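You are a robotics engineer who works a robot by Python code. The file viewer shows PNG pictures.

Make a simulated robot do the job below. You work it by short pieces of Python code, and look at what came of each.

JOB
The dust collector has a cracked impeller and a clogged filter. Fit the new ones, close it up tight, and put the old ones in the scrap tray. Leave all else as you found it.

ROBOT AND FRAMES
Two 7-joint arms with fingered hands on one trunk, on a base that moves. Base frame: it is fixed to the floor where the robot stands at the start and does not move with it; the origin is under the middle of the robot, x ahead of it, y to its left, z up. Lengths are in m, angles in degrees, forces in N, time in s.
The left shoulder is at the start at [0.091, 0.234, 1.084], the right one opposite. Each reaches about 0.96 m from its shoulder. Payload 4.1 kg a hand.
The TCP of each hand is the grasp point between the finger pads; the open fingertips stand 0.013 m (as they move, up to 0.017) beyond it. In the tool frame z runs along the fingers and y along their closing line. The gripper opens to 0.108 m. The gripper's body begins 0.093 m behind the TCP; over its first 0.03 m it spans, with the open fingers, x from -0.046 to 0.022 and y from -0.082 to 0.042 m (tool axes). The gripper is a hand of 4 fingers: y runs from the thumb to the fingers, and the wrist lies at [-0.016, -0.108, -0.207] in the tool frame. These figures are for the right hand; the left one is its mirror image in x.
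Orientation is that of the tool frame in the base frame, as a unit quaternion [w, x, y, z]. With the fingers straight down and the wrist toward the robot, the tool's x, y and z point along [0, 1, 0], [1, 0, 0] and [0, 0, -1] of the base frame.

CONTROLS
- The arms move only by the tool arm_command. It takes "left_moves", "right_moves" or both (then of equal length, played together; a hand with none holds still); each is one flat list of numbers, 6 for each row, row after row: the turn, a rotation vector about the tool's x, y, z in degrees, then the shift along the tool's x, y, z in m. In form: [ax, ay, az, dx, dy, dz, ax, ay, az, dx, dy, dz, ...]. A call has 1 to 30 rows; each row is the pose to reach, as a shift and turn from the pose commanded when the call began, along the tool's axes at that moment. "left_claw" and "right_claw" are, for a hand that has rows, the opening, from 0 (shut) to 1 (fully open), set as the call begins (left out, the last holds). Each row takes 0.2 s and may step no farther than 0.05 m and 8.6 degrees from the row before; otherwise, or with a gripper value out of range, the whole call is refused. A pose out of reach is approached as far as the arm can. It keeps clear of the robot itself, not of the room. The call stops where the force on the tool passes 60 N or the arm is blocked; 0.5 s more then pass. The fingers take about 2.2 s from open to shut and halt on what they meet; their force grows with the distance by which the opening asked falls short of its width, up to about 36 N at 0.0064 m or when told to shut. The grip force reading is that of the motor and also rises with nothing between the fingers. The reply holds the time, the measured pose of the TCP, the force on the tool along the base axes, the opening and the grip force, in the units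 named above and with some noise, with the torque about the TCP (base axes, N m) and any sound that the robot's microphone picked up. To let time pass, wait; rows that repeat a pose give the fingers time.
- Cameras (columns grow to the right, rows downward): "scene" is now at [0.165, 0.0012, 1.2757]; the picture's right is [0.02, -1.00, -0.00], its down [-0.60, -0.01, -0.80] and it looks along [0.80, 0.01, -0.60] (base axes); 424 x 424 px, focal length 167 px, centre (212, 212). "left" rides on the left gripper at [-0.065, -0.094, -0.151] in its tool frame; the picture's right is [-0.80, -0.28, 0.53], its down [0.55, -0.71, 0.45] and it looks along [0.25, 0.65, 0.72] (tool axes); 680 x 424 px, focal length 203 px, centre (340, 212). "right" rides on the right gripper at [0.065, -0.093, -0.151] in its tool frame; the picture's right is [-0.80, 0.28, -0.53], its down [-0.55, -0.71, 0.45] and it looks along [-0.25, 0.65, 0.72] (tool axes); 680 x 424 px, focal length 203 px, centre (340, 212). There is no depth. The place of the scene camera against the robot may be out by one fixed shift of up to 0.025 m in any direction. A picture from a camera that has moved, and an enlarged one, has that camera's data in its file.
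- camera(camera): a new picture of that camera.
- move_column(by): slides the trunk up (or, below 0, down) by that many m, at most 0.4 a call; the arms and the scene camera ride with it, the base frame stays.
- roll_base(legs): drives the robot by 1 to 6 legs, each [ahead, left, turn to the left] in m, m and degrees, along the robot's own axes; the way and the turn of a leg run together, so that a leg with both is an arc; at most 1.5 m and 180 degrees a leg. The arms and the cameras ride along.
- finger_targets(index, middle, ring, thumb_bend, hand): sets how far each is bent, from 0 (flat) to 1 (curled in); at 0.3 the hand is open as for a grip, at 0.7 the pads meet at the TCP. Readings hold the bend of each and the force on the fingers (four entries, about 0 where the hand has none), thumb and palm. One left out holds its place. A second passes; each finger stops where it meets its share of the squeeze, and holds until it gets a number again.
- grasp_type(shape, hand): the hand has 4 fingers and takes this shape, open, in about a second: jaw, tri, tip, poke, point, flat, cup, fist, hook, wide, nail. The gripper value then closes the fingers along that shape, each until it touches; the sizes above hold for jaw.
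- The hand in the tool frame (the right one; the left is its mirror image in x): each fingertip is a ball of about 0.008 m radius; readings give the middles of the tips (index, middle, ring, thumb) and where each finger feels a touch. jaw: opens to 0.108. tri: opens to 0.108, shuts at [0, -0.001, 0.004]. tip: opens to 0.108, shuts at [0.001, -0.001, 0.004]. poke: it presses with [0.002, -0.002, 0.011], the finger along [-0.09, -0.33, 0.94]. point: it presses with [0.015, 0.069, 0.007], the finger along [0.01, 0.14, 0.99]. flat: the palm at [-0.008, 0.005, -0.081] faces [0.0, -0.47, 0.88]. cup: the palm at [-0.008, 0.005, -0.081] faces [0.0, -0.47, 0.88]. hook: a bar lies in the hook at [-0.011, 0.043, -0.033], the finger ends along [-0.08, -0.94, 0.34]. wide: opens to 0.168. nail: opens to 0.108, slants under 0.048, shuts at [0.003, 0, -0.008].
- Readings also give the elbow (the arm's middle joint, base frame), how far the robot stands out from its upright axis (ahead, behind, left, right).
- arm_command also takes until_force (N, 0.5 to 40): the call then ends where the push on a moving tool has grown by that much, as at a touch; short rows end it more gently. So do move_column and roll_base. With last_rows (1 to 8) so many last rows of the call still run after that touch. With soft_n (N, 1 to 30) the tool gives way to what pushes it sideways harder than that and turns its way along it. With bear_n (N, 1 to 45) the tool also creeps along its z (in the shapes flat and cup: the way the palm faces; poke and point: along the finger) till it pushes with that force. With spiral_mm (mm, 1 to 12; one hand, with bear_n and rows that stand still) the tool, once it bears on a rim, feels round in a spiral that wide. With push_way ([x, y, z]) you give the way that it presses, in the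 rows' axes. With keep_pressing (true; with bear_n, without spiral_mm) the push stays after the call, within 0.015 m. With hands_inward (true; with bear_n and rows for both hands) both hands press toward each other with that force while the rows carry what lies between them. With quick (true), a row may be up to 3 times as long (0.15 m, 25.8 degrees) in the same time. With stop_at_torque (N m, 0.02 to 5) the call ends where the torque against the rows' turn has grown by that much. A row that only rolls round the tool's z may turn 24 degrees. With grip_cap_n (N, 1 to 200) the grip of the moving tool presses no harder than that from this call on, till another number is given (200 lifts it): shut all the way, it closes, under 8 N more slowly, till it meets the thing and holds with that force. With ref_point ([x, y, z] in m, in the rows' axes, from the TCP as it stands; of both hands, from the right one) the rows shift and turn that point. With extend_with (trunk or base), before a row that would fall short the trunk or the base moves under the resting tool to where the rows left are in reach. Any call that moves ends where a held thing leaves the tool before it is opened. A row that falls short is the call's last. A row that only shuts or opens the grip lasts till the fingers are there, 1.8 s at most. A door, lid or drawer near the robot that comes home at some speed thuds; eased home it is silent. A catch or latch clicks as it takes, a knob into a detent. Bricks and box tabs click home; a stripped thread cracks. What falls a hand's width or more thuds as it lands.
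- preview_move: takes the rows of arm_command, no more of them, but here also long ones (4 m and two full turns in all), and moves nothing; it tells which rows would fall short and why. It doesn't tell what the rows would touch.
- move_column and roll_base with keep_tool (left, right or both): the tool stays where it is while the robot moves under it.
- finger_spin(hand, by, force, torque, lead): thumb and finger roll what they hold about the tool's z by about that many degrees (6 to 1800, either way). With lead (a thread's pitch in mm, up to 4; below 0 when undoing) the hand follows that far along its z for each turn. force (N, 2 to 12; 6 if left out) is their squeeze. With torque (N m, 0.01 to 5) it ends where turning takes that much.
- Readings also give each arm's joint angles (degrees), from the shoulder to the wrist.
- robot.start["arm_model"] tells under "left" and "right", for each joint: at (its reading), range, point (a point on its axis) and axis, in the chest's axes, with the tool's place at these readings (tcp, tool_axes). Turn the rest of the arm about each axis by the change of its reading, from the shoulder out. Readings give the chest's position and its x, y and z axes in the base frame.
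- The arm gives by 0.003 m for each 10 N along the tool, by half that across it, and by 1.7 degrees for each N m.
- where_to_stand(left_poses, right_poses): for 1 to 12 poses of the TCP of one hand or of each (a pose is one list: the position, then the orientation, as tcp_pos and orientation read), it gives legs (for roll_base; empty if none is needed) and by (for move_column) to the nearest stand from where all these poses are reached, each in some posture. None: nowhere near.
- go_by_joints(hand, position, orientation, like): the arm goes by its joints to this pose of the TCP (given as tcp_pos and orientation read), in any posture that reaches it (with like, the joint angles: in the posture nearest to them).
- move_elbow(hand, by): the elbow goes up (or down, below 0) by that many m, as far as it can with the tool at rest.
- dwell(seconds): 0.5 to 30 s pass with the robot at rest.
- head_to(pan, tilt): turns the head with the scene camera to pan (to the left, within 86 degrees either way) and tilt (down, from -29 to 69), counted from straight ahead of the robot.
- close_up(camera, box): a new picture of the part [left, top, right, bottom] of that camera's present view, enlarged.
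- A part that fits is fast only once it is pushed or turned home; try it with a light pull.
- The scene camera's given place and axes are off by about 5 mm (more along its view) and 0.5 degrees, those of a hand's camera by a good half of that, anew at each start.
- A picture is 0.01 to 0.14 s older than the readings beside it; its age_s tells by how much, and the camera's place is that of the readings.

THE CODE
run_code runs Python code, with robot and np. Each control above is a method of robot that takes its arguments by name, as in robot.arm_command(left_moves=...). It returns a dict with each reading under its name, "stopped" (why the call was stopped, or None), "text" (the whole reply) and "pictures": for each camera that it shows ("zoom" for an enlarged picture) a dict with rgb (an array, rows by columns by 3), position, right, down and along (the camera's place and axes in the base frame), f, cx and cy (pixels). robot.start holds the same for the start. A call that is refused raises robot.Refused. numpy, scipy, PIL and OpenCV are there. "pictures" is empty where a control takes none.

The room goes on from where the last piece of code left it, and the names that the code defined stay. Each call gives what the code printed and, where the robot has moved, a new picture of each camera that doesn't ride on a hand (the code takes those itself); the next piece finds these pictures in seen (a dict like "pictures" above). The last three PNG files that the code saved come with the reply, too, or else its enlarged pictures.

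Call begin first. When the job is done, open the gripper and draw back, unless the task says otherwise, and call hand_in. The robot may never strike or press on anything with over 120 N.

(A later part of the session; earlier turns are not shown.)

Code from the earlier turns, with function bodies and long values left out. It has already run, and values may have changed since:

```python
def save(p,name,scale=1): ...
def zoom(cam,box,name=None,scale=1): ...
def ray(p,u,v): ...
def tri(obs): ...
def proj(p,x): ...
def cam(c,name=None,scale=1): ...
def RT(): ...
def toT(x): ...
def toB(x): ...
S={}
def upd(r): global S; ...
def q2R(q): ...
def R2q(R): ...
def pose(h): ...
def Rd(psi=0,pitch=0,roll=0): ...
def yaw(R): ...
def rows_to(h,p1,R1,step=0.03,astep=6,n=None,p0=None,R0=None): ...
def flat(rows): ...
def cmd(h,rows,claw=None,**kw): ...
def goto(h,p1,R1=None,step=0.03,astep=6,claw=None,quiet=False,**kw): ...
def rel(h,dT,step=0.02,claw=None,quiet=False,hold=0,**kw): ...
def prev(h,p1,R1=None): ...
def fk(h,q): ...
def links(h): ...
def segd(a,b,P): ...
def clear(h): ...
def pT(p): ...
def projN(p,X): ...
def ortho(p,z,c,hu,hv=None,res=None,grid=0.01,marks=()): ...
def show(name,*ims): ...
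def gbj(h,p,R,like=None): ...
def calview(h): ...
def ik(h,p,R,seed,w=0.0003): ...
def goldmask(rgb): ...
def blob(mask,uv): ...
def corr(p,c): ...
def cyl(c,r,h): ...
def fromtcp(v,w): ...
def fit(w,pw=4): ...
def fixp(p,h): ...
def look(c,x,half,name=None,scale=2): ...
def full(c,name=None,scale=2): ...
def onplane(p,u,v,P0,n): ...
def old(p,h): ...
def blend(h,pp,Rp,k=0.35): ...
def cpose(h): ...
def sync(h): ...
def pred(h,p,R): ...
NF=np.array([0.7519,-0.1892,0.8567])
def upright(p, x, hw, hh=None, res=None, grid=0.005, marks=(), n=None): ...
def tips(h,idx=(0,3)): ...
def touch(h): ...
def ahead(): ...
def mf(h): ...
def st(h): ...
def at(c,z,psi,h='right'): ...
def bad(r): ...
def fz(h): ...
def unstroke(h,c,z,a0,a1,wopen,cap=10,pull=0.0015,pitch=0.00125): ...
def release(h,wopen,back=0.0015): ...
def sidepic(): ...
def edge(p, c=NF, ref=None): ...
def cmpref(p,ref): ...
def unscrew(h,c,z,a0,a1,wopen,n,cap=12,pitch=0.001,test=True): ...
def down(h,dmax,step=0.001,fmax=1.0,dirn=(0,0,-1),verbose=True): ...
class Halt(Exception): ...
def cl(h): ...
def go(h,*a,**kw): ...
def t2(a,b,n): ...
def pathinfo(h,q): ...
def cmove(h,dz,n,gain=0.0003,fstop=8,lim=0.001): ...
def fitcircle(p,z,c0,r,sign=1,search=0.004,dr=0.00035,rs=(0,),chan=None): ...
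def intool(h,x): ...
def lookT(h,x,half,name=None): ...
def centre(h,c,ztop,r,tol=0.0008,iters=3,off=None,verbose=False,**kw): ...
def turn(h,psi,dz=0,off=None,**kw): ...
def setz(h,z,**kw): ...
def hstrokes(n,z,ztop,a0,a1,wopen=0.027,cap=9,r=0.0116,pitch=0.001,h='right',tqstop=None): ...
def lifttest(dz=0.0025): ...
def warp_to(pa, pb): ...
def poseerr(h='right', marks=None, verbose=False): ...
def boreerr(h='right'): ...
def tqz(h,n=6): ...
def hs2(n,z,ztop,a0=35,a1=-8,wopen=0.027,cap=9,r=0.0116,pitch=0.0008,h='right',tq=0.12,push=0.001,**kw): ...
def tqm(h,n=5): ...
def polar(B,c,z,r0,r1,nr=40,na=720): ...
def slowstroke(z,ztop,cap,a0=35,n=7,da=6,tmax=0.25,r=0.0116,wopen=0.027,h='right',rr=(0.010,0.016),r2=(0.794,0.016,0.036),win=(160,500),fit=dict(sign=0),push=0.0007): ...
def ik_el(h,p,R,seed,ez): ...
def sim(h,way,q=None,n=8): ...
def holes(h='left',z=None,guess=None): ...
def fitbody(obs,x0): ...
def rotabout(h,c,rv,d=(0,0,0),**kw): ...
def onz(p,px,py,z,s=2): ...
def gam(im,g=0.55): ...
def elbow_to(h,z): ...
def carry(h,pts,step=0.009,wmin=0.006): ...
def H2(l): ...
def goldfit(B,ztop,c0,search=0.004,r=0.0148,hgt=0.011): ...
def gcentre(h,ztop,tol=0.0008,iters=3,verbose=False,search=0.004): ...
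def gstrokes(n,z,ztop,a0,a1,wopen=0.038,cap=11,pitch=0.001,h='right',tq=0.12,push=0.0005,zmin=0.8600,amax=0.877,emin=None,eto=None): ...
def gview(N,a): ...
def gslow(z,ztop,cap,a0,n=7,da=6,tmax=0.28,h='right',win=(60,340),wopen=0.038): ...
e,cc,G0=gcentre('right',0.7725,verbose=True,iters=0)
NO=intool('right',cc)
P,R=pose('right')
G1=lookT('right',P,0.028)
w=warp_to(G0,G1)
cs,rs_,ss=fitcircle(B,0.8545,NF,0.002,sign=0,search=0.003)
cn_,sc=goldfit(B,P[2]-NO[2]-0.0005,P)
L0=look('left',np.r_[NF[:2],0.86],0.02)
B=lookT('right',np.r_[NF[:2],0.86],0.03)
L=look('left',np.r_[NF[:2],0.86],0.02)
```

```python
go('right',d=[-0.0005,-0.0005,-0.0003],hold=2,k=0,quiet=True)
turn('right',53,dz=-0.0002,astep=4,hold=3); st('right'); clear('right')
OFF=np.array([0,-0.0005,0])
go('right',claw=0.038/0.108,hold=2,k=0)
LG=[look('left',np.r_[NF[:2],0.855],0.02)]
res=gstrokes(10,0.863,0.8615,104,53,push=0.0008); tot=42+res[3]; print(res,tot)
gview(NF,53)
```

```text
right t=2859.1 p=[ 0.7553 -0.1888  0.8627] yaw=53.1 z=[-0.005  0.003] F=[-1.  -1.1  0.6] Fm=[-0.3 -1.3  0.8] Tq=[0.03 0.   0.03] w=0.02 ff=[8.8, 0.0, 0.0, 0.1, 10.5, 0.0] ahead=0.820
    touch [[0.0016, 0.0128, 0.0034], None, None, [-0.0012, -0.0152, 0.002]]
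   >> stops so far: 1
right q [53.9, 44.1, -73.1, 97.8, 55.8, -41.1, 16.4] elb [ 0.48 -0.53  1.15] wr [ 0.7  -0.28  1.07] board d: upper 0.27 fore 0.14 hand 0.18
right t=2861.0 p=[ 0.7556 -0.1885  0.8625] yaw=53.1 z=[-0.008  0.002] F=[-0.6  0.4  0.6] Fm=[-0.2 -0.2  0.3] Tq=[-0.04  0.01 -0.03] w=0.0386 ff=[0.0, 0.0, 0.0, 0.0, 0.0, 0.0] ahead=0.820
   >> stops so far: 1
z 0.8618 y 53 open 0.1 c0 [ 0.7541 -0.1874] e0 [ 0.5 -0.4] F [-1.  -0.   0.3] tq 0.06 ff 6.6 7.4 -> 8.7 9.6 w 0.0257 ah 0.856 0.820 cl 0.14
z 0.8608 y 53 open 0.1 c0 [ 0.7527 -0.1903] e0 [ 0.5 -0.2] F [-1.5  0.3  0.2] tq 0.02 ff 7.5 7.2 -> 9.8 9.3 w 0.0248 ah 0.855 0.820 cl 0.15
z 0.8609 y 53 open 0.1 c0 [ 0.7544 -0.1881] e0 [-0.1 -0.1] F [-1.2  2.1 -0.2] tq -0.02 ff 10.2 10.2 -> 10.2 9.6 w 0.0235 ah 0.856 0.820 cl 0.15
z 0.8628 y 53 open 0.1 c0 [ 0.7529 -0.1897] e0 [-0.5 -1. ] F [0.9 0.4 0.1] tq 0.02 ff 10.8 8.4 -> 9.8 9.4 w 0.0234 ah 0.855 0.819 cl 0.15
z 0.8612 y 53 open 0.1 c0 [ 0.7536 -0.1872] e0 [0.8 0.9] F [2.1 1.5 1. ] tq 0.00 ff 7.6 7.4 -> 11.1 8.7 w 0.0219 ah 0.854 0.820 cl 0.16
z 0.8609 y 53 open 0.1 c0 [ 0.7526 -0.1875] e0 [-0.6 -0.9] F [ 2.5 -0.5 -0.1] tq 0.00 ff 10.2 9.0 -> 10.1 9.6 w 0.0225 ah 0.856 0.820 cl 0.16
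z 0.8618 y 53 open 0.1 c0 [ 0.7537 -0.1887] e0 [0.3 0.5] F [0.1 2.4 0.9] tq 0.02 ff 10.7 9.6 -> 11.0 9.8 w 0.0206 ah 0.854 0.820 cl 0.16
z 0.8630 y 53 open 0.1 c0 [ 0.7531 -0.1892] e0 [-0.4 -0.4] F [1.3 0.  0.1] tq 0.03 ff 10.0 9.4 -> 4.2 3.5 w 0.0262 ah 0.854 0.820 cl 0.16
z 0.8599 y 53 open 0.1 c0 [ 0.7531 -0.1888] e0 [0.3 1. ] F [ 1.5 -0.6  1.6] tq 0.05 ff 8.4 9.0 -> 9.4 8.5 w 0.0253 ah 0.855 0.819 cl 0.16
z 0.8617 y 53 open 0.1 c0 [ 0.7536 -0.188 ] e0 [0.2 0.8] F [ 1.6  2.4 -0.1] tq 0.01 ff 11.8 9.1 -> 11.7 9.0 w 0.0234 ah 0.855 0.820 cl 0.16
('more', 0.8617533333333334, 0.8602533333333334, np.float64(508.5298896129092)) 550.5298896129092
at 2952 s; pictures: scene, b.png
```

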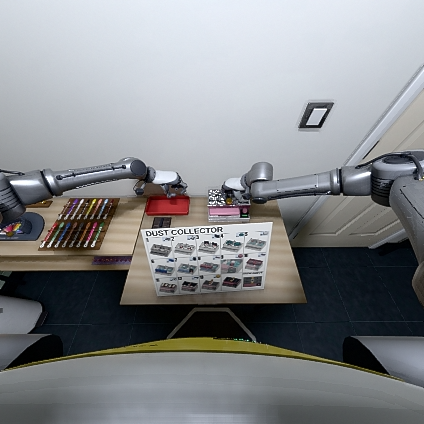

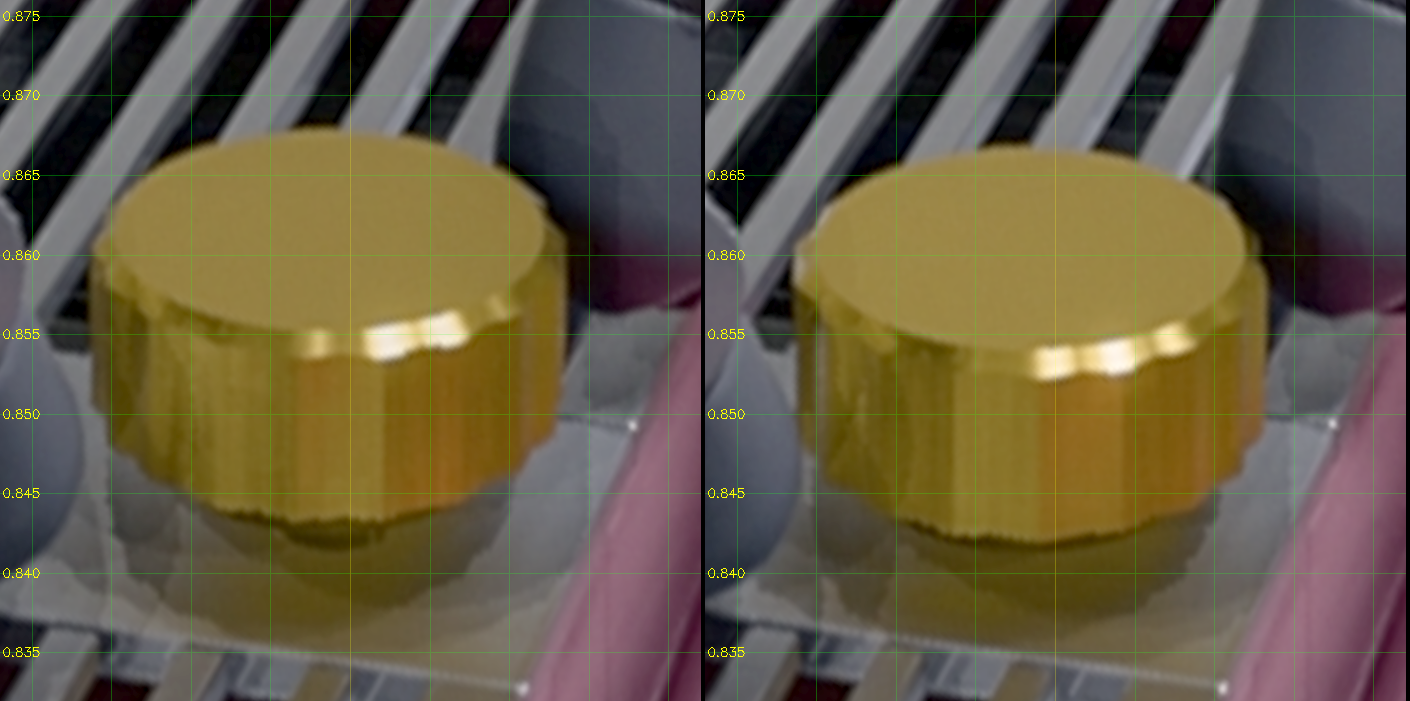

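```python
clear('right'); print(S['chest position'])
res=gstrokes(12,0.8616,0.8602,104,53,push=0.0002,zmin=0.8603); tot+=res[3]; print(res,tot); clear('right'); print(S['chest position'])
gview(NF,53)
```

```text
right q [65.6, 44.8, -96.3, 94.4, 50.4, -24.4, 33.0] elb [ 0.51 -0.52  1.23] wr [ 0.7  -0.28  1.07] board d: upper 0.30 fore 0.16 hand 0.18
[0.1256, -0.0655, 1.3172]
z 0.8611 y 53 open 0.1 c0 [ 0.7539 -0.189 ] e0 [-1.  -0.8] F [-0.1 -0.1 -0.1] tq 0.02 ff 10.8 10.0 -> 4.4 5.0 w 0.0243 ah 0.854 0.821 cl 0.16
z 0.8613 y 53 open 0.1 c0 [ 0.7535 -0.1895] e0 [-0.4 -0.1] F [-0.4  2.   0. ] tq 0.01 ff 10.4 9.0 -> 10.1 10.0 w 0.0233 ah 0.855 0.820 cl 0.16
z 0.8603 y 53 open 0.0 c0 [ 0.7536 -0.1884] e0 [0.6 0.9] F [-0.8  2.3 -0. ] tq 0.01 ff 11.1 8.4 -> 10.3 9.2 w 0.0242 ah 0.855 0.820 cl 0.16
z 0.8604 y 53 open 0.1 c0 [ 0.7544 -0.188 ] e0 [-0.4  0.6] F [1.1 0.3 0.1] tq 0.04 ff 10.6 8.9 -> 5.1 4.8 w 0.0248 ah 0.856 0.820 cl 0.16
z 0.8605 y 53 open 0.1 c0 [ 0.7531 -0.1904] e0 [-0.9 -0.4] F [ 1.   2.3 -0.1] tq 0.03 ff 9.1 7.4 -> 11.2 9.1 w 0.0224 ah 0.855 0.820 cl 0.16
z 0.8594 y 53 open 0.1 c0 [ 0.7527 -0.1899] e0 [-0.3 -1.1] F [ 1.9 -0.4  0. ] tq 0.03 ff 9.7 9.2 -> 10.0 9.4 w 0.0222 ah 0.854 0.820 cl 0.16
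z 0.8601 y 53 open 0.1 c0 [ 0.753  -0.1879] e0 [-0.2 -1. ] F [ 1.9 -0.6 -0.1] tq 0.03 ff 6.2 5.9 -> 10.0 9.1 w 0.0222 ah 0.854 0.820 cl 0.16
z 0.8604 y 53 open 0.1 c0 [ 0.7534 -0.1888] e0 [-1.  -0.9] F [1.5 0.6 0.2] tq -0.01 ff 11.9 9.3 -> 10.1 8.1 w 0.0227 ah 0.854 0.820 cl 0.16
z 0.8601 y 53 open 0.1 c0 [ 0.7536 -0.1881] e0 [-0.1  0.5] F [0.2 0.4 0.1] tq -0.01 ff 9.6 9.6 -> 4.9 4.7 w 0.0239 ah 0.854 0.821 cl 0.16
z 0.8609 y 53 open 0.3 c0 [ 0.753  -0.1897] e0 [-0.2 -0.3] F [ 0.7 -0.3  0.1] tq 0.03 ff 14.0 10.3 -> 11.4 11.4 w 0.0192 ah 0.855 0.821 cl 0.16
z 0.8594 y 53 open 0.1 c0 [ 0.7546 -0.1889] e0 [-0.  -1.2] F [-0.9  1.4  0.1] tq 0.00 ff 5.6 5.3 -> 4.3 3.9 w 0.0262 ah 0.854 0.820 cl 0.16
z 0.8602 y 53 open 0.1 c0 [ 0.7537 -0.1881] e0 [-0.3 -0.3] F [ 1.4  0.1 -0.1] tq 0.02 ff 11.6 8.8 -> 5.0 4.1 w 0.0232 ah 0.854 0.820 cl 0.16
('more', 0.8601040000000001, 0.858704, np.float64(609.8169149533817)) 1160.3468045662908
right q [65.1, 43.9, -96.8, 92.8, 50.3, -23.5, 32.5] elb [ 0.51 -0.52  1.23] wr [ 0.7  -0.28  1.07] board d: upper 0.30 fore 0.16 hand 0.18
[0.1253, -0.0674, 1.3249]
at 3065 s; pictures: scene, b.png
```

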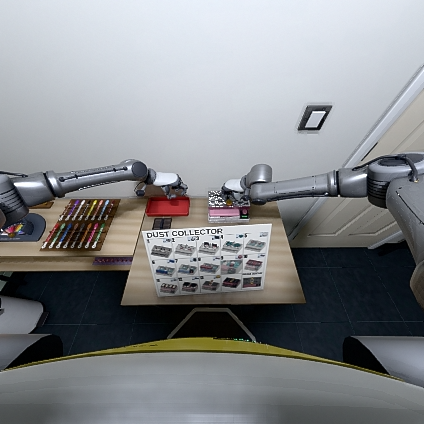

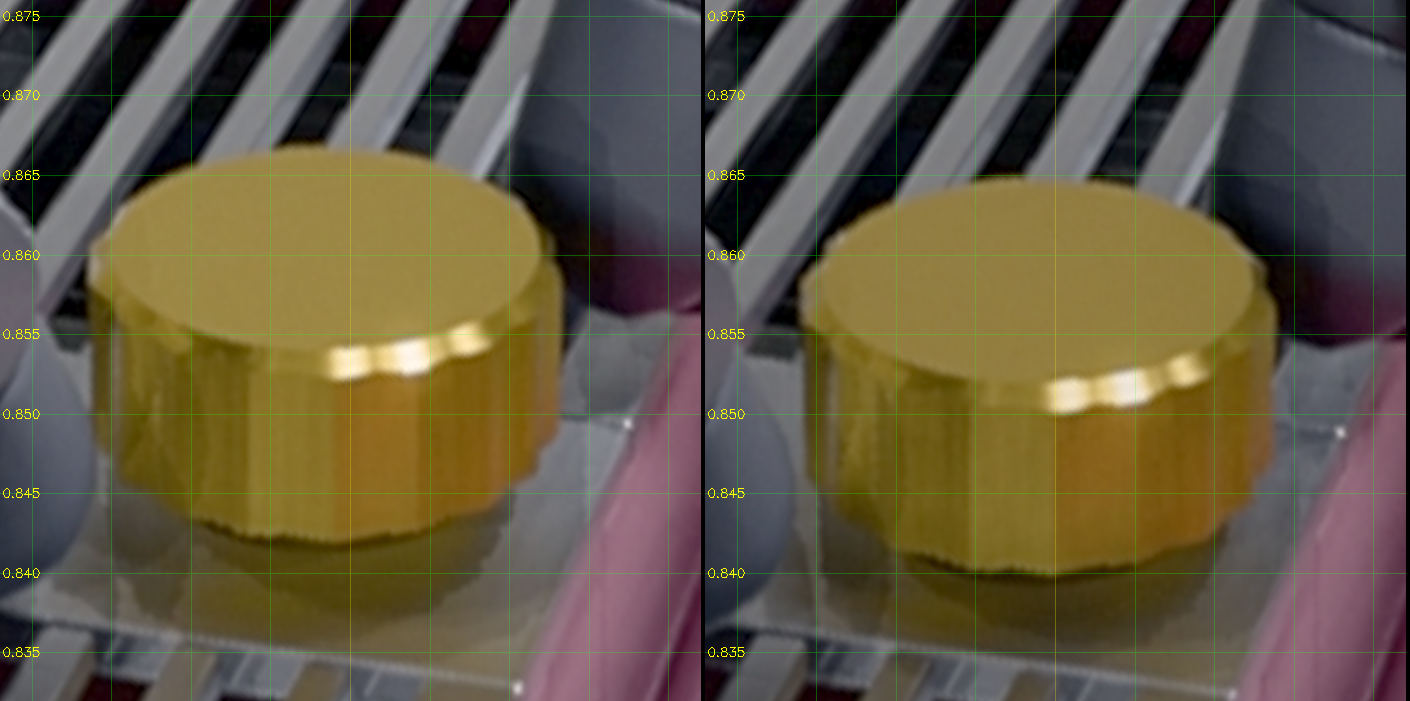

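```python
res=gstrokes(13,0.8603,0.8587,104,53,push=0.0,zmin=0.8603); tot+=res[3]; print(res,tot); clear('right')
gview(NF,53)
```

```text
z 0.8594 y 53 open 0.1 c0 [ 0.7528 -0.1897] e0 [-0.5 -0.4] F [-1.2 -0.1  0.2] tq 0.00 ff 11.1 10.2 -> 9.1 10.4 w 0.0224 ah 0.854 0.820 cl 0.16
z 0.8604 y 53 open 0.1 c0 [ 0.754  -0.1887] e0 [-0.2  0.5] F [ 0.8 -0.1 -0.1] tq -0.01 ff 11.0 9.2 -> 4.3 4.7 w 0.0248 ah 0.855 0.820 cl 0.16
z 0.8593 y 53 open 0.1 c0 [ 0.7523 -0.1874] e0 [-1.   0.6] F [ 1.6 -0.2 -0.2] tq 0.01 ff 9.5 8.7 -> 10.6 10.0 w 0.0222 ah 0.855 0.820 cl 0.16
z 0.8611 y 53 open 0.1 c0 [ 0.7534 -0.1895] e0 [-1.2  0.4] F [ 0.3 -0.1  0. ] tq 0.04 ff 11.5 10.6 -> 4.9 5.2 w 0.0232 ah 0.856 0.821 cl 0.16
z 0.8600 y 53 open 0.1 c0 [ 0.7532 -0.1899] e0 [-0.5 -1. ] F [-0.9  1.1  0.1] tq 0.00 ff 11.2 9.4 -> 10.7 9.7 w 0.0205 ah 0.855 0.820 cl 0.16
z 0.8595 y 53 open 0.2 c0 [ 0.7549 -0.1884] e0 [0.6 0.7] F [ 2.  -0.8  0.1] tq 0.04 ff 12.7 10.1 -> 15.4 10.8 w 0.0221 ah 0.855 0.819 cl 0.16
z 0.8600 y 53 open 0.1 c0 [ 0.7539 -0.1883] e0 [-0.3  0.3] F [-0.9  0.2 -0.3] tq 0.00 ff 11.5 10.3 -> 10.3 10.5 w 0.0209 ah 0.854 0.820 cl 0.16
z 0.8599 y 53 open 0.0 c0 [ 0.7533 -0.1879] e0 [-0.6  0.5] F [ 0.8 -0.2 -0.1] tq 0.02 ff 10.2 9.2 -> 3.8 3.8 w 0.0246 ah 0.856 0.821 cl 0.16
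z 0.8596 y 53 open 0.1 c0 [ 0.7538 -0.1875] e0 [0.  0.1] F [ 2.1  0.9 -0.1] tq 0.04 ff 9.7 9.4 -> 10.8 8.9 w 0.0231 ah 0.856 0.819 cl 0.16
z 0.8591 y 53 open 0.1 c0 [ 0.753  -0.1906] e0 [ 0.4 -0.8] F [-0.4  2.1  0. ] tq 0.11 ff 11.2 9.7 -> 11.8 9.5 w 0.0229 ah 0.854 0.818 cl 0.16
z 0.8600 y 53 open 0.1 c0 [ 0.7543 -0.1881] e0 [-0.5 -0.1] F [-1.2  2.  -0.2] tq 0.10 ff 10.6 9.7 -> 11.7 9.6 w 0.022 ah 0.853 0.819 cl 0.18
right t=3179.3 p=[ 0.7529 -0.1873  0.8602] yaw=74.5 z=[-0.008  0.002] F=[-0.   0.7 -0.2] Fm=[-0.   0.7 -0.2] Tq=[-0.04  0.    0.17] w=0.0232 ff=[11.6, 0.1, 0.0, 0.0, 10.3, 0.0] ahead=0.814
    touch [[-0.0017, 0.014, 0.0046], None, None, [0.0002, -0.0152, 0.0027]]
   >> stops so far: 1
   >> stopped in row 7 (right hand): the torque grew by the amount asked; the commanded pose is now the measured one
z 0.8602 y 74 open 0.1 c0 [ 0.7543 -0.1892] e0 [-0.   0.5] F [-0.   0.7 -0.2] tq 0.17 ff 11.3 9.1 -> 11.6 10.3 w 0.0232 ah 0.854 0.814 cl 0.19
('stopped: stopped in row 7 (right hand): the torque grew by the amount asked; the commanded pose is now the measured one', 0.858804, 0.8572040000000001, np.float64(588.7258322461777)) 1749.0726368124683
right q [75.0, 40.7, -102.5, 86.3, 106.6, -20.3, -29.9] elb [ 0.54 -0.48  1.28] wr [ 0.74 -0.3   1.07] board d: upper 0.31 fore 0.19 hand 0.21
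at 3183 s; pictures: scene, b.png
```

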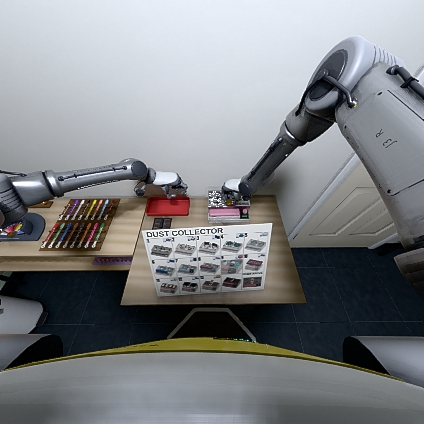

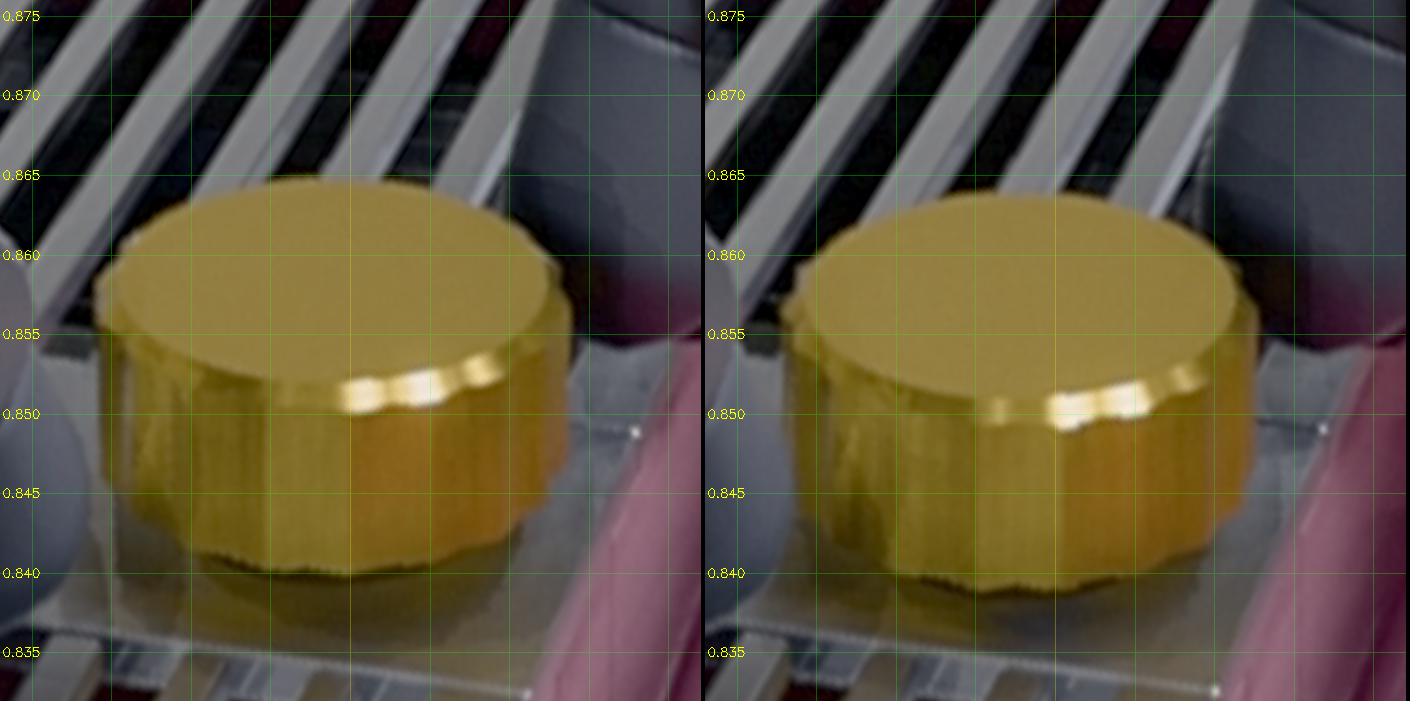

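```python
st('right'); clear('right')
go('right',d=[0,0,0.03],step=0.008,hold=1,k=0); clear('right')
for psi in (60,75,90): pred('right',*at(NF,0.89,psi))
```

```text
right t=3183.4 p=[ 0.7527 -0.1874  0.8601] yaw=53.0 z=[-0.004  0.006] F=[ 0.2 -0.7 -0.1] Fm=[ 0.2 -0.7 -0.1] Tq=[-0.02  0.   -0.02] w=0.0372 ff=[0.0, 0.0, 0.0, 0.1, 0.1, 0.0] ahead=0.819
   >> stops so far: 1
right q [99.0, 22.4, -145.8, 91.8, 135.2, 18.4, -10.0] elb [ 0.57 -0.33  1.38] wr [ 0.7  -0.28  1.07] board d: upper 0.35 fore 0.18 hand 0.18
right t=3185.2 p=[ 0.7534 -0.1876  0.8923] yaw=52.9 z=[-0.005  0.004] F=[ 0.2  0.3 -0.6] Fm=[ 0.2  0.3 -0.6] Tq=[ 0.03 -0.02  0.01] w=0.0372 ff=[0.0, 0.0, 0.1, 0.1, 0.1, 0.0] ahead=0.819
   >> stops so far: 1
right q [102.0, 25.5, -143.2, 94.7, 138.6, 15.5, -14.2] elb [ 0.57 -0.35  1.41] wr [ 0.7  -0.28  1.1 ] board d: upper 0.38 fore 0.19 hand 0.19
pred right [  98.   30. -137.   93.  128.    9.  -16.] err 0.0000 elb [ 0.57 -0.38  1.39] wr [ 0.71 -0.29  1.1 ] board d: upper 0.37 fore 0.20 hand 0.20
pred right [  95.   31. -144.   88.   67.   18.   30.] err 0.0001 elb [ 0.57 -0.4   1.38] wr [ 0.74 -0.3   1.1 ] board d: upper 0.36 fore 0.22 hand 0.22
pred right [  91.   31. -144.   76.   34.   31.   49.] err 0.0000 elb [ 0.57 -0.41  1.35] wr [ 0.77 -0.3   1.1 ] board d: upper 0.34 fore 0.24 hand 0.24
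at 3185 s; pictures: scene
```

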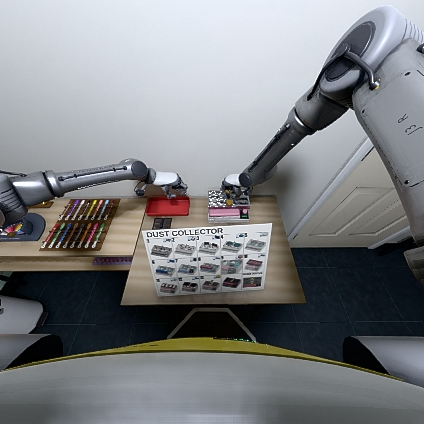

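```python
go('right',np.r_[0.73,-0.21,0.97],Rd(53),step=0.02,hold=1); clear('right')
tp=np.r_[0.73,-0.22,0.97]
q,e,pts=ik('right',tp,Rd(80),[58,50,-65,100,90,-55,-25]); print(q.round(0),e,pts[3],pts[5]); pathinfo('right',q)
```

```text
right t=3186.8 p=[ 0.7293 -0.2094  0.9706] yaw=52.9 z=[0.001 0.002] F=[-0.5  0.  -0.2] Fm=[-0.5  0.  -0.2] Tq=[-0.01  0.   -0.02] w=0.0371 ff=[0.0, 0.1, 0.0, 0.0, 0.1, 0.0] ahead=0.814
   >> stops so far: 1
right q [112.9, 31.5, -145.7, 107.0, 140.1, 15.9, -14.6] elb [ 0.55 -0.37  1.49] wr [ 0.68 -0.3   1.18] board d: upper 0.43 fore 0.22 hand 0.18
[ 57.  50. -64. 100.  89. -52. -28.] 4.146034347116296e-07 [ 0.4771 -0.5604  1.2265] [ 0.7272 -0.3294  1.177 ]
q [ 57.  50. -64. 100.  89. -52. -28.] tcp min [ 0.65 -0.22  0.94] max [ 0.73 -0.09  0.98] board 0.14
at 3187 s; pictures: scene
```

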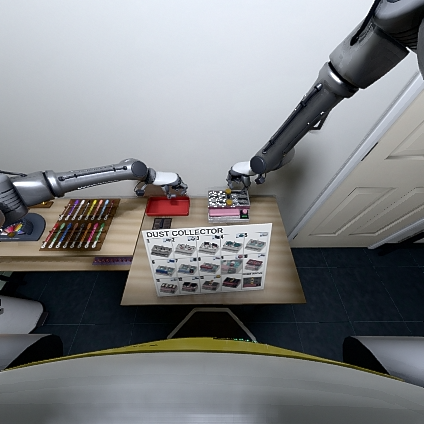

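```python
go('right',np.r_[0.73,-0.34,0.99],Rd(53),step=0.02,hold=1,quiet=True); clear('right')
tp=np.r_[0.73,-0.34,0.99]
q,e,pts=ik('right',tp,Rd(80),[55,60,-60,100,90,-55,-25]); pathinfo('right',q)
gbj('right',tp,Rd(80),like=q); sync('right')
go('right',*at(NF,0.90,100),step=0.025,hold=1,quiet=True); clear('right')
go('right',*at(NF+[0.001,0],0.875,104),step=0.01,hold=2,quiet=True)
e,cc,B=gcentre('right',0.8573,verbose=True); clear('right')
```

```text
right q [106.7, 56.2, -139.6, 109.2, 120.0, 2.8, -15.5] elb [ 0.49 -0.52  1.48] wr [ 0.67 -0.44  1.2 ] board d: upper 0.45 fore 0.27 hand 0.20
q [ 52.  60. -55.  98. 101. -58. -43.] tcp min [ 0.71 -0.34  0.97] max [ 0.73 -0.25  1.  ] board 0.18
right t=3192.1 p=[ 0.7308 -0.3398  0.9895] yaw=79.8 z=[-0.001  0.004] F=[-0.1  0.  -0.8] Fm=[-0.1  0.  -0.8] Tq=[-0.02  0.    0.03] w=0.0371 ff=[0.0, 0.0, 0.0, 0.1, 0.0, 0.1] ahead=0.814
   >> stops so far: 1
right q [51.1, 60.3, -53.3, 98.8, 99.8, -59.2, -42.1] elb [ 0.43 -0.62  1.24] wr [ 0.72 -0.45  1.2 ] board d: upper 0.38 fore 0.29 hand 0.21
right q [56.1, 35.5, -59.2, 78.7, 96.7, -65.0, -59.5] elb [ 0.5  -0.48  1.18] wr [ 0.78 -0.29  1.11] board d: upper 0.24 fore 0.19 hand 0.24
Traceback (most recent call last):
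  File "code204", line 6, in <module>
    go('right',*at(NF+[0.001,0],0.875,104),step=0.01,hold=2,quiet=True)
                   ~~^~~~~~~~~~
ValueError: operands could not be broadcast together with shapes (3,) (2,)
at 3194 s; pictures: scene
```

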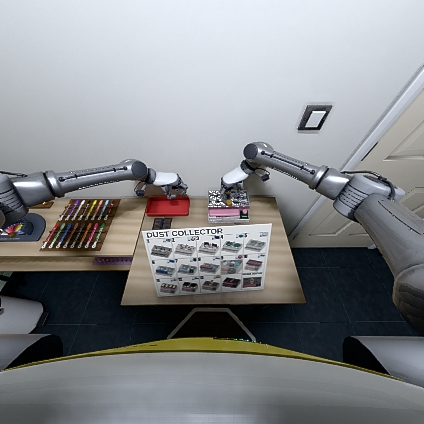

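```python
go('right',*at(NF[:2]+[0.001,0],0.875,102),step=0.01,hold=2,quiet=True)
e,cc,B=gcentre('right',0.8573,verbose=True); clear('right')
go('right',d=[0,0,setz('right',0.862)],step=0.005,hold=2,k=0,quiet=True)
gslow(0.8600,0.8573,18,102,n=8,tmax=0.29,win=(340,620))
```

```text
gc [ 0.7531 -0.1888  0.8573] [1.1 0.1] 0.27
gc [ 0.7536 -0.1874  0.8573] [-0.1  0.4] 0.27
right q [56.1, 32.9, -60.4, 73.4, 97.9, -65.1, -65.0] elb [ 0.51 -0.47  1.17] wr [ 0.79 -0.29  1.09] board d: upper 0.22 fore 0.17 hand 0.25
t0 0.002 open [0.1, 0.1, 0.1, 0.1, 0.0, 0.0] [ 0.7534 -0.1876  0.8597]
102 tq -0.062 [-0.6  0.6] [ 0.7543 -0.1878] [2.6 1.  0.1] [18.2, 0.0, 0.0, 0.0, 17.4, 0.0] []
96 tq 0.084 [-0.4  0. ] [ 0.7546 -0.1879] [ 2.7  0.6 -0.3] [17.8, 0.0, 0.0, 0.0, 17.3, 0.1] []
90 tq 0.100 [1.8 0.1] [ 0.7539 -0.1889] [-2.2  0.2 -0.2] [16.6, 0.1, 0.0, 0.0, 16.1, 0.1] []
84 tq 0.176 [ 1.3 -0. ] [ 0.7538 -0.1887] [-3.9  0.1  0.1] [16.8, 0.0, 0.1, 0.1, 16.7, 0.0] []
78 tq 0.228 [ 1.2 -0.3] [ 0.7538 -0.1888] [-3.9  0.4  0. ] [17.1, 0.1, 0.0, 0.0, 16.9, 0.0] []
72 tq 0.264 [ 1.3 -0.2] [ 0.7538 -0.1888] [-2.6  2.1  0.1] [18.0, 0.0, 0.0, 0.1, 16.2, 0.0] []
66 tq 0.212 [ 1.2 -0.5] [ 0.7537 -0.1889] [-2.8 -0.7  0.1] [16.5, 0.1, 0.1, 0.1, 17.2, 0.0] []
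60 tq 0.112 [-0.1 -0.6] [ 0.7528 -0.1899] [-1.7 -0.8 -0.2] [15.9, 0.0, 0.0, 0.0, 16.7, 0.1] []
at 3234 s; pictures: scene, b.png
```

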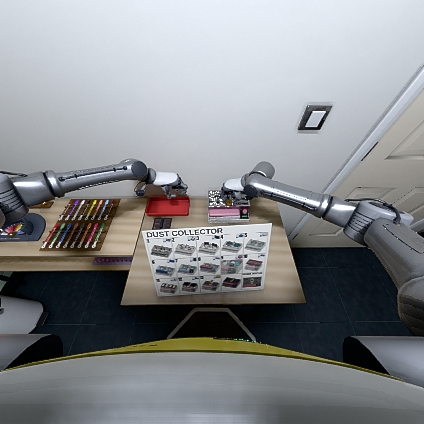

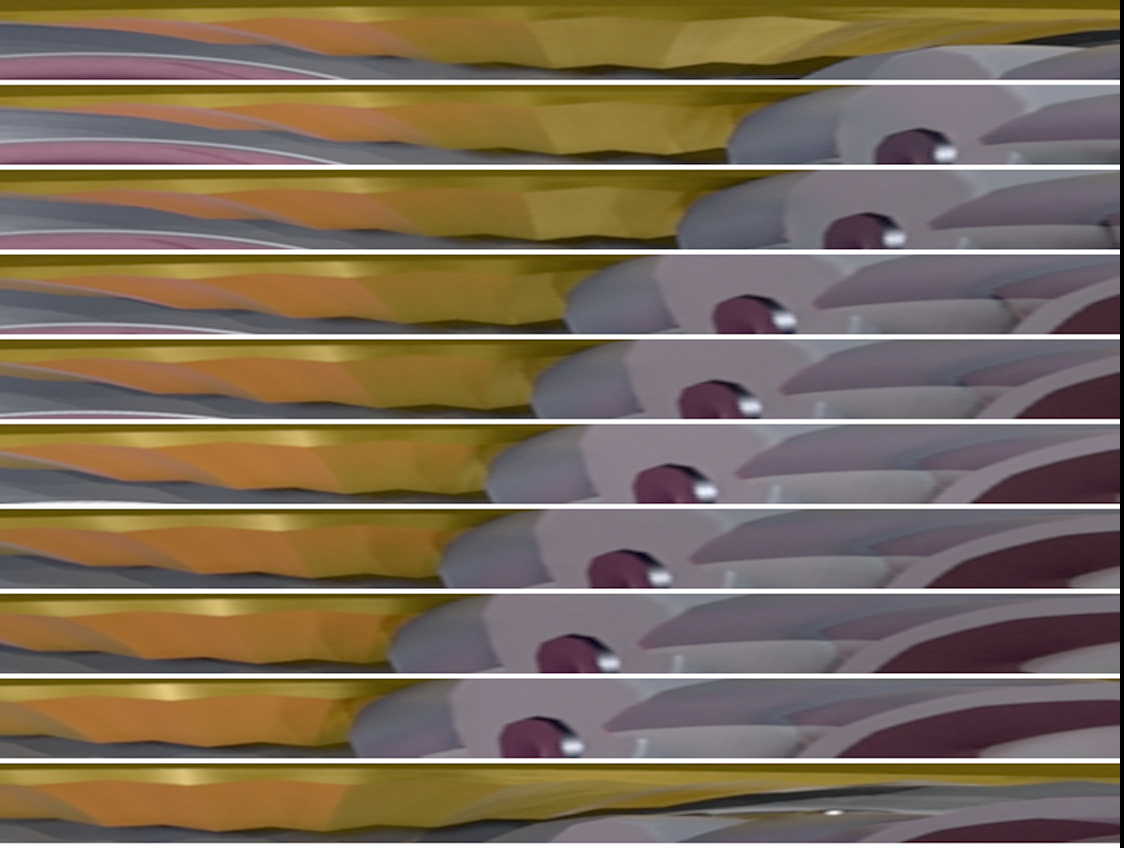

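```python
clear('right')
gslow(0.8600,0.8573,18,102,n=7,tmax=0.28,win=(340,620)); clear('right')
```

```text
right q [46.1, 38.3, -62.5, 91.6, 61.0, -45.7, -3.8] elb [ 0.46 -0.51  1.13] wr [ 0.71 -0.29  1.07] board d: upper 0.25 fore 0.14 hand 0.19
t0 -0.006 open [0.1, 0.0, 0.0, 0.1, 0.0, 0.0] [ 0.7533 -0.1879  0.8602]
102 tq -0.088 [0.2 0.5] [ 0.7539 -0.1884] [ 1.3  1.4 -0. ] [19.8, 0.0, 0.0, 0.0, 17.5, 0.0] []
96 tq 0.192 [0.3 0.2] [ 0.7538 -0.1891] [-0.1  1.6 -0.2] [19.4, 0.0, 0.0, 0.1, 17.3, 0.0] []
90 tq 0.250 [0.9 0.6] [ 0.754  -0.1885] [-0.6  1.3 -0.2] [20.2, 0.0, 0.0, 0.0, 17.9, 0.0] []
84 tq 0.178 [2.6 0. ] [ 0.7539 -0.1877] [-3.4  1.6  0.8] [19.6, 0.1, 0.0, 0.0, 16.0, 0.0] []
78 tq 0.086 [-0.5 -0.6] [ 0.753  -0.1892] [-0.7  0.9  0.2] [17.2, 0.1, 0.0, 0.0, 17.1, 0.1] []
72 tq 0.158 [ 0.  -0.7] [ 0.753  -0.1892] [-0.4  2.6 -0.1] [19.0, 0.1, 0.1, 0.1, 16.7, 0.0] []
66 tq 0.118 [ 1.7 -1.5] [ 0.753  -0.1902] [-5.1  2.7  0.3] [18.1, 0.0, 0.0, 0.0, 16.1, 0.1] []
right q [49.2, 39.4, -66.0, 89.8, 70.4, -43.0, -13.7] elb [ 0.47 -0.51  1.15] wr [ 0.72 -0.3   1.07] board d: upper 0.26 fore 0.15 hand 0.20
at 3276 s; pictures: scene, b.png
```

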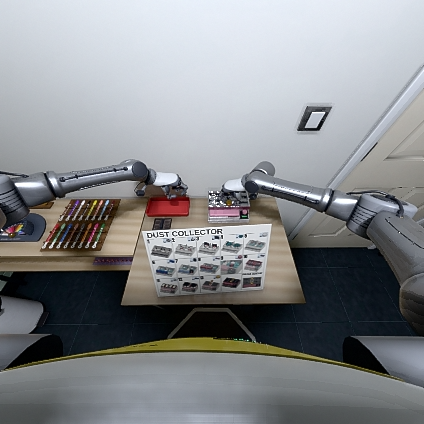

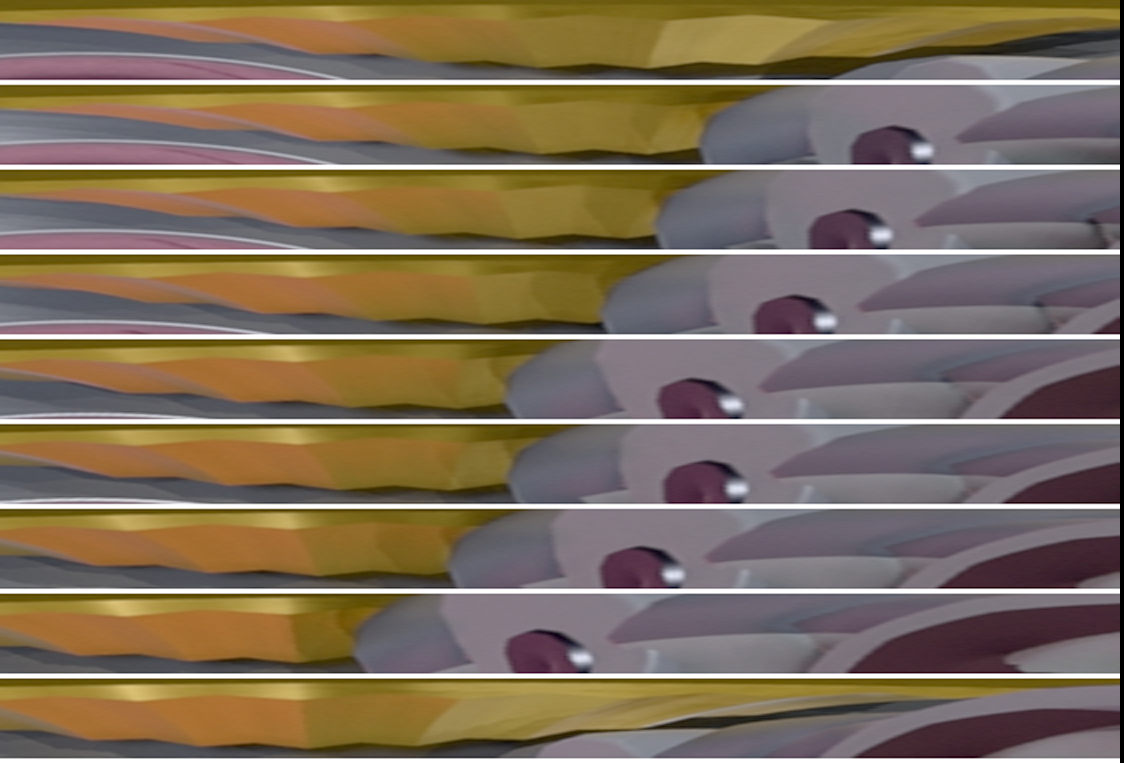

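```python
go('right',d=[0,0,0.03],step=0.008,hold=0,k=0,quiet=True)
go('right',np.r_[0.74,-0.34,0.90],Rd(62),step=0.02,hold=3); clear('right')
Rr=look('right',np.r_[0.787,-0.19,0.84],0.09); Ll=look('left',np.r_[0.787,-0.17,0.84],0.07)
show('a.png',gam(Rr['rgb'],0.75),gam(Ll['rgb'],0.75))
go('left',np.r_[0.70,0.12,0.93],Rd(-88),hold=3); clear('left')
B=lookT('left',np.r_[0.76,0.14,0.77],0.16)
show('b.png',gam(ortho(B,0.785,[0.76,0.135],0.14,0.14,grid=0.02),0.7),gam(ortho(B,0.762,[0.76,0.135],0.14,0.14,grid=0.02),0.7))
```

```text
right t=3279.7 p=[ 0.7409 -0.3405  0.899 ] yaw=62.3 z=[-0.001 -0.002] F=[ 0.2 -0.   0.3] Fm=[ 0.3 -0.3 -0.2] Tq=[0.01 0.05 0.03] w=0.0373 ff=[0.0, 0.1, 0.1, 0.0, 0.1, 0.1] ahead=0.814
   >> stops so far: 1
right q [45.2, 57.0, -60.5, 97.1, 82.1, -43.3, -22.5] elb [ 0.41 -0.61  1.2 ] wr [ 0.7  -0.44  1.11] board d: upper 0.36 fore 0.24 hand 0.22
left t=3281.6 p=[0.6991 0.1186 0.9302] yaw=-88.0 z=[0.    0.002] F=[-1.1  0.1 -0.3] Fm=[-0.4 -0.   0.1] Tq=[-0.02  0.    0.02] w=0.0211 ff=[0.0, 0.0, 0.1, 0.1, 0.1, 0.0] ahead=0.805
   >> stops so far: 1
left q [57.7, 60.8, -72.7, 99.7, 106.0, -47.0, -51.1] elb [0.45 0.42 1.26] wr [0.71 0.23 1.14] board d: upper 0.35 fore 0.25 hand 0.20
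at 3282 s; pictures: scene, a.png, b.png
```

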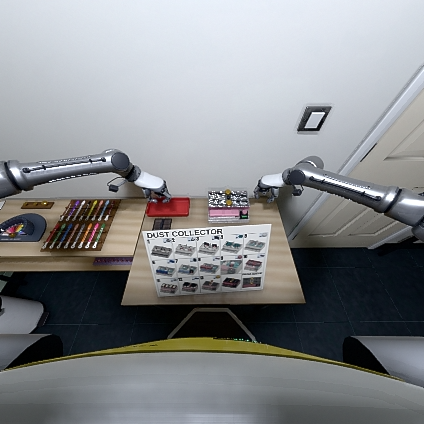

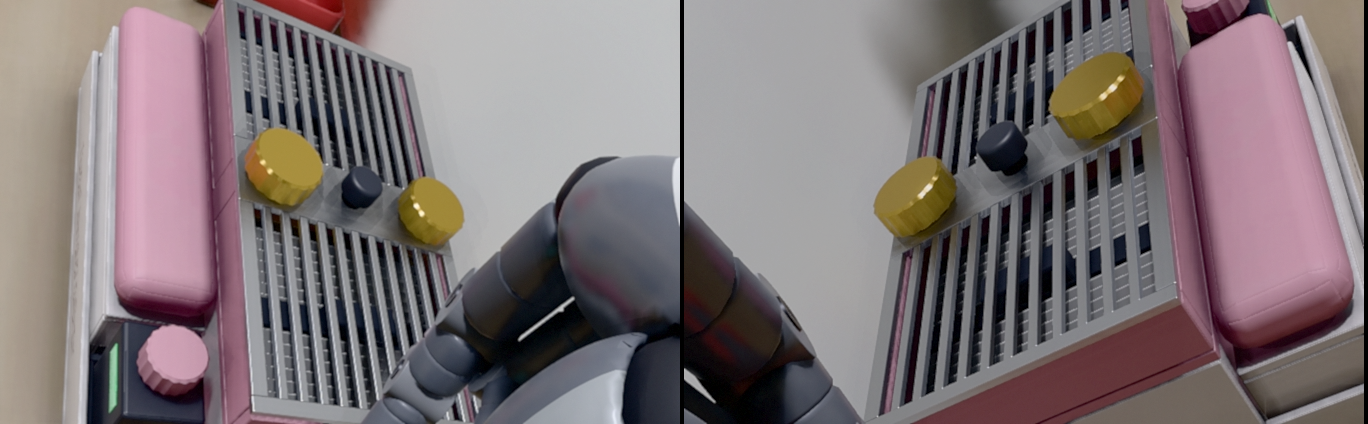

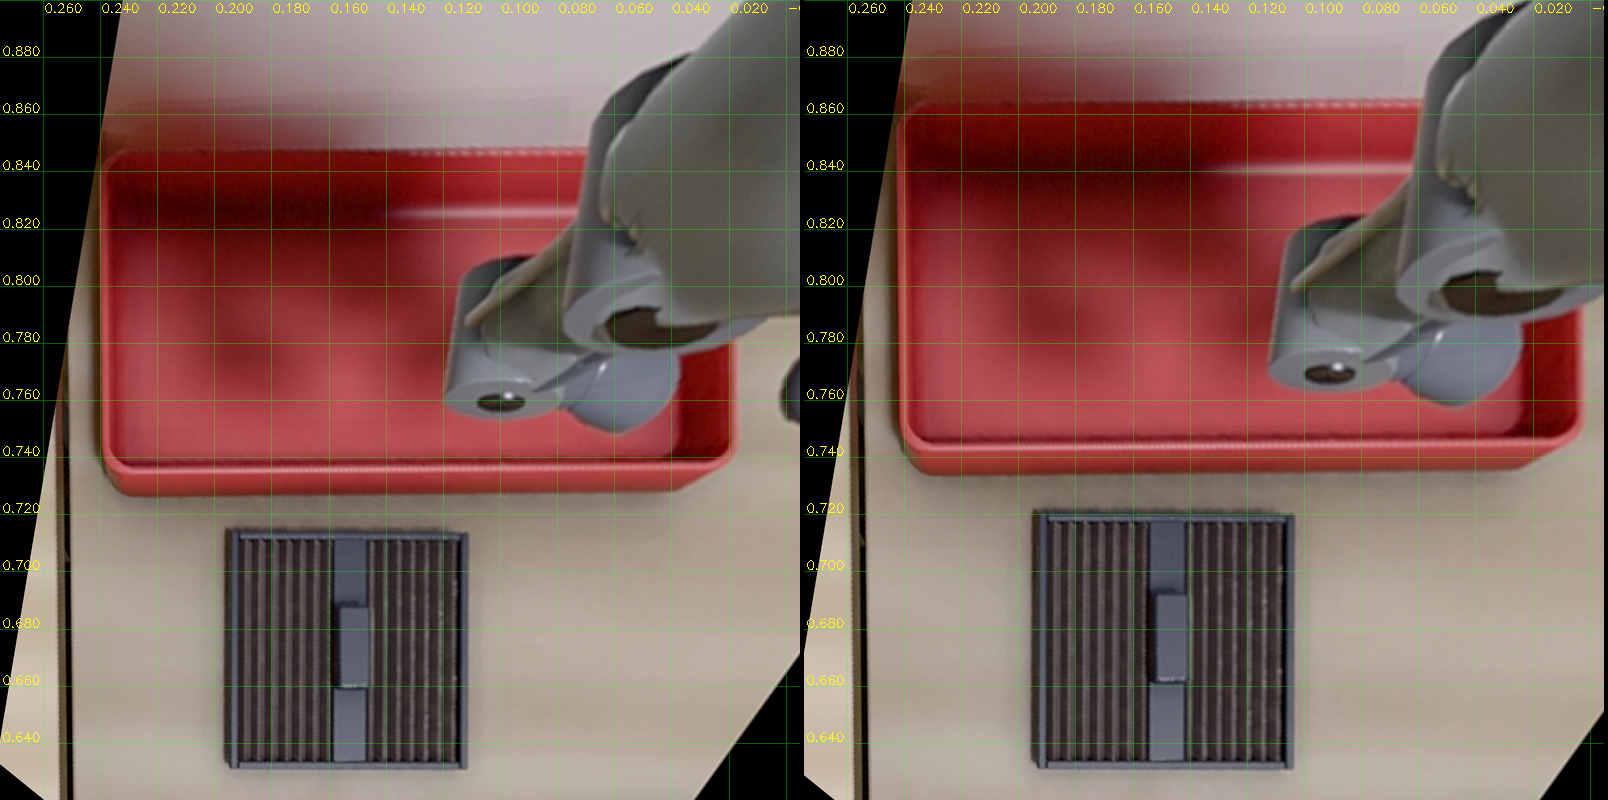

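```python
PFo=np.array([0.6745,0.151])
go('left',np.r_[PFo+[0.001,0],0.83],Rd(-88),step=0.025,hold=0,claw=0.021/0.108,quiet=True)
go('left',np.r_[PFo+[0.001,0],0.79],Rd(-88),step=0.012,hold=3)
B=lookT('left',np.r_[PFo,0.775],0.05)
show('b.png',gam(ortho(B,0.7785,PFo,0.035,marks=[np.r_[x[:2],0.008] for x in tips('left',(0,3))]+[pose('left')[0][:2]])))
```

```text
left t=3284.6 p=[0.6741 0.1504 0.7904] yaw=-88.0 z=[0.    0.002] F=[-0.3  0.3  0.7] Fm=[ 0.2  0.  -0. ] Tq=[-0.01  0.    0.  ] w=0.0211 ff=[0.0, 0.0, 0.1, 0.0, 0.0, 0.0] ahead=0.805
   >> stops so far: 1
at 3285 s; pictures: scene, b.png
```

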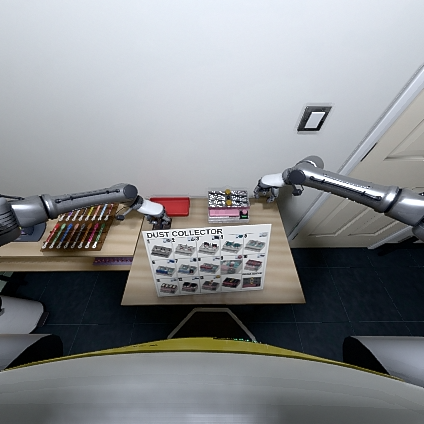

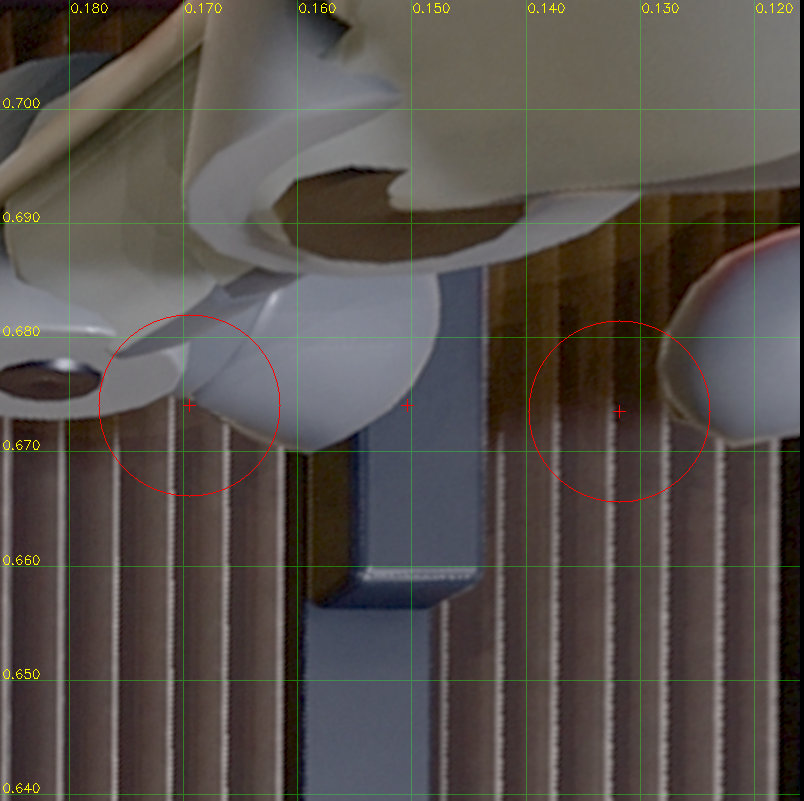

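```python
go('left',d=[0.0005,-0.001,-0.015],step=0.005,hold=1,k=0,quiet=True)
hit=down('left',0.010,step=0.001,fmax=1.5)
go('left',claw=0,hold=5,grip_cap_n=6,bear_n=3,k=0)
go('left',d=[0,0,0.012],step=0.004,hold=2,k=0)
ok=S['left_grip_width']>0.006 and carry('left',[(0.675,0.152,0.812,-88),(0.793,0.173,0.812,-87.5)],wmin=0.005)
go('left',hold=3)
A=full('left'); B=lookT('left',np.r_[0.785,0.18,0.79],0.09)
show('b.png',gam(A['rgb'],0.7),gam(ortho(B,0.79,[0.79,0.18],0.075,res=0.00025),0.7))
```

```text
down [(0.7753, -0.1), (0.7735, 0.2), (0.7734, 0.2), (0.771, 0.0), (0.7715, 0.2), (0.7712, 2.4)] cmd [0.6755 0.1498 0.7691] hit True
left t=3290.8 p=[0.6767 0.149  0.7712] yaw=-88.0 z=[0. 0.] F=[-0.6  0.4  2.9] Fm=[-0.3 -0.2  2.4] Tq=[-0.03  0.01 -0.05] w=0.0199 ff=[3.0, 0.0, 0.0, 0.0, 0.0, 0.0] ahead=0.804
    touch [[-0.0056, 0.0131, 0.001], None, None, None]
   >> stops so far: 1
left t=3292.8 p=[0.6754 0.1492 0.7698] yaw=-88.0 z=[0. 0.] F=[ 0.4 -0.4  2.7] Fm=[-0.1  0.1  2.2] Tq=[-0.01  0.04 -0.01] w=0.0095 ff=[6.0, 0.0, 0.0, 0.0, 6.0, 0.0] ahead=0.805
    touch [[-0.0042, 0.0068, -0.0057], None, None, [-0.0027, -0.0062, -0.0077]]
   >> stops so far: 1
left t=3294.5 p=[0.6756 0.1516 0.7809] yaw=-88.0 z=[0.    0.002] F=[-0.4 -0.1 -0.1] Fm=[-0.1 -0.  -0.2] Tq=[0.01 0.03 0.01] w=0.0103 ff=[4.4, 0.0, 0.2, 0.1, 4.2, 0.0] ahead=0.805
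    touch [[-0.003, 0.0057, -0.0078], None, None, [-0.0022, -0.0058, -0.0093]]
   >> stops so far: 1
[0.6763 0.1528 0.8121] 0.0086 [4.5, 0.0, 0.1, 0.1, 4.4, 0.0] ([-0.0026, 0.0059, -0.0078], [-0.0024, -0.006, -0.0086]) board 0.21 ahead 0.805
[0.7933 0.1748 0.8115] 0.0095 [4.7, 0.0, 0.0, 0.0, 4.7, 0.0] ([-0.003, 0.0063, -0.0077], [-0.002, -0.0058, -0.009]) board 0.22 ahead 0.846
left t=3301.1 p=[0.7934 0.1748 0.8115] yaw=-87.5 z=[ 0.006 -0.003] F=[-0.2 -0.3  0. ] Fm=[ 0.  -0.1 -0.4] Tq=[ 0.02 -0.01  0.  ] w=0.0086 ff=[4.3, 0.0, 0.0, 0.1, 4.3, 0.0] ahead=0.846
    touch [[-0.0033, 0.0059, -0.0075], None, None, [-0.0021, -0.0059, -0.0077]]
   >> stops so far: 1
at 3301 s; pictures: scene, b.png
```

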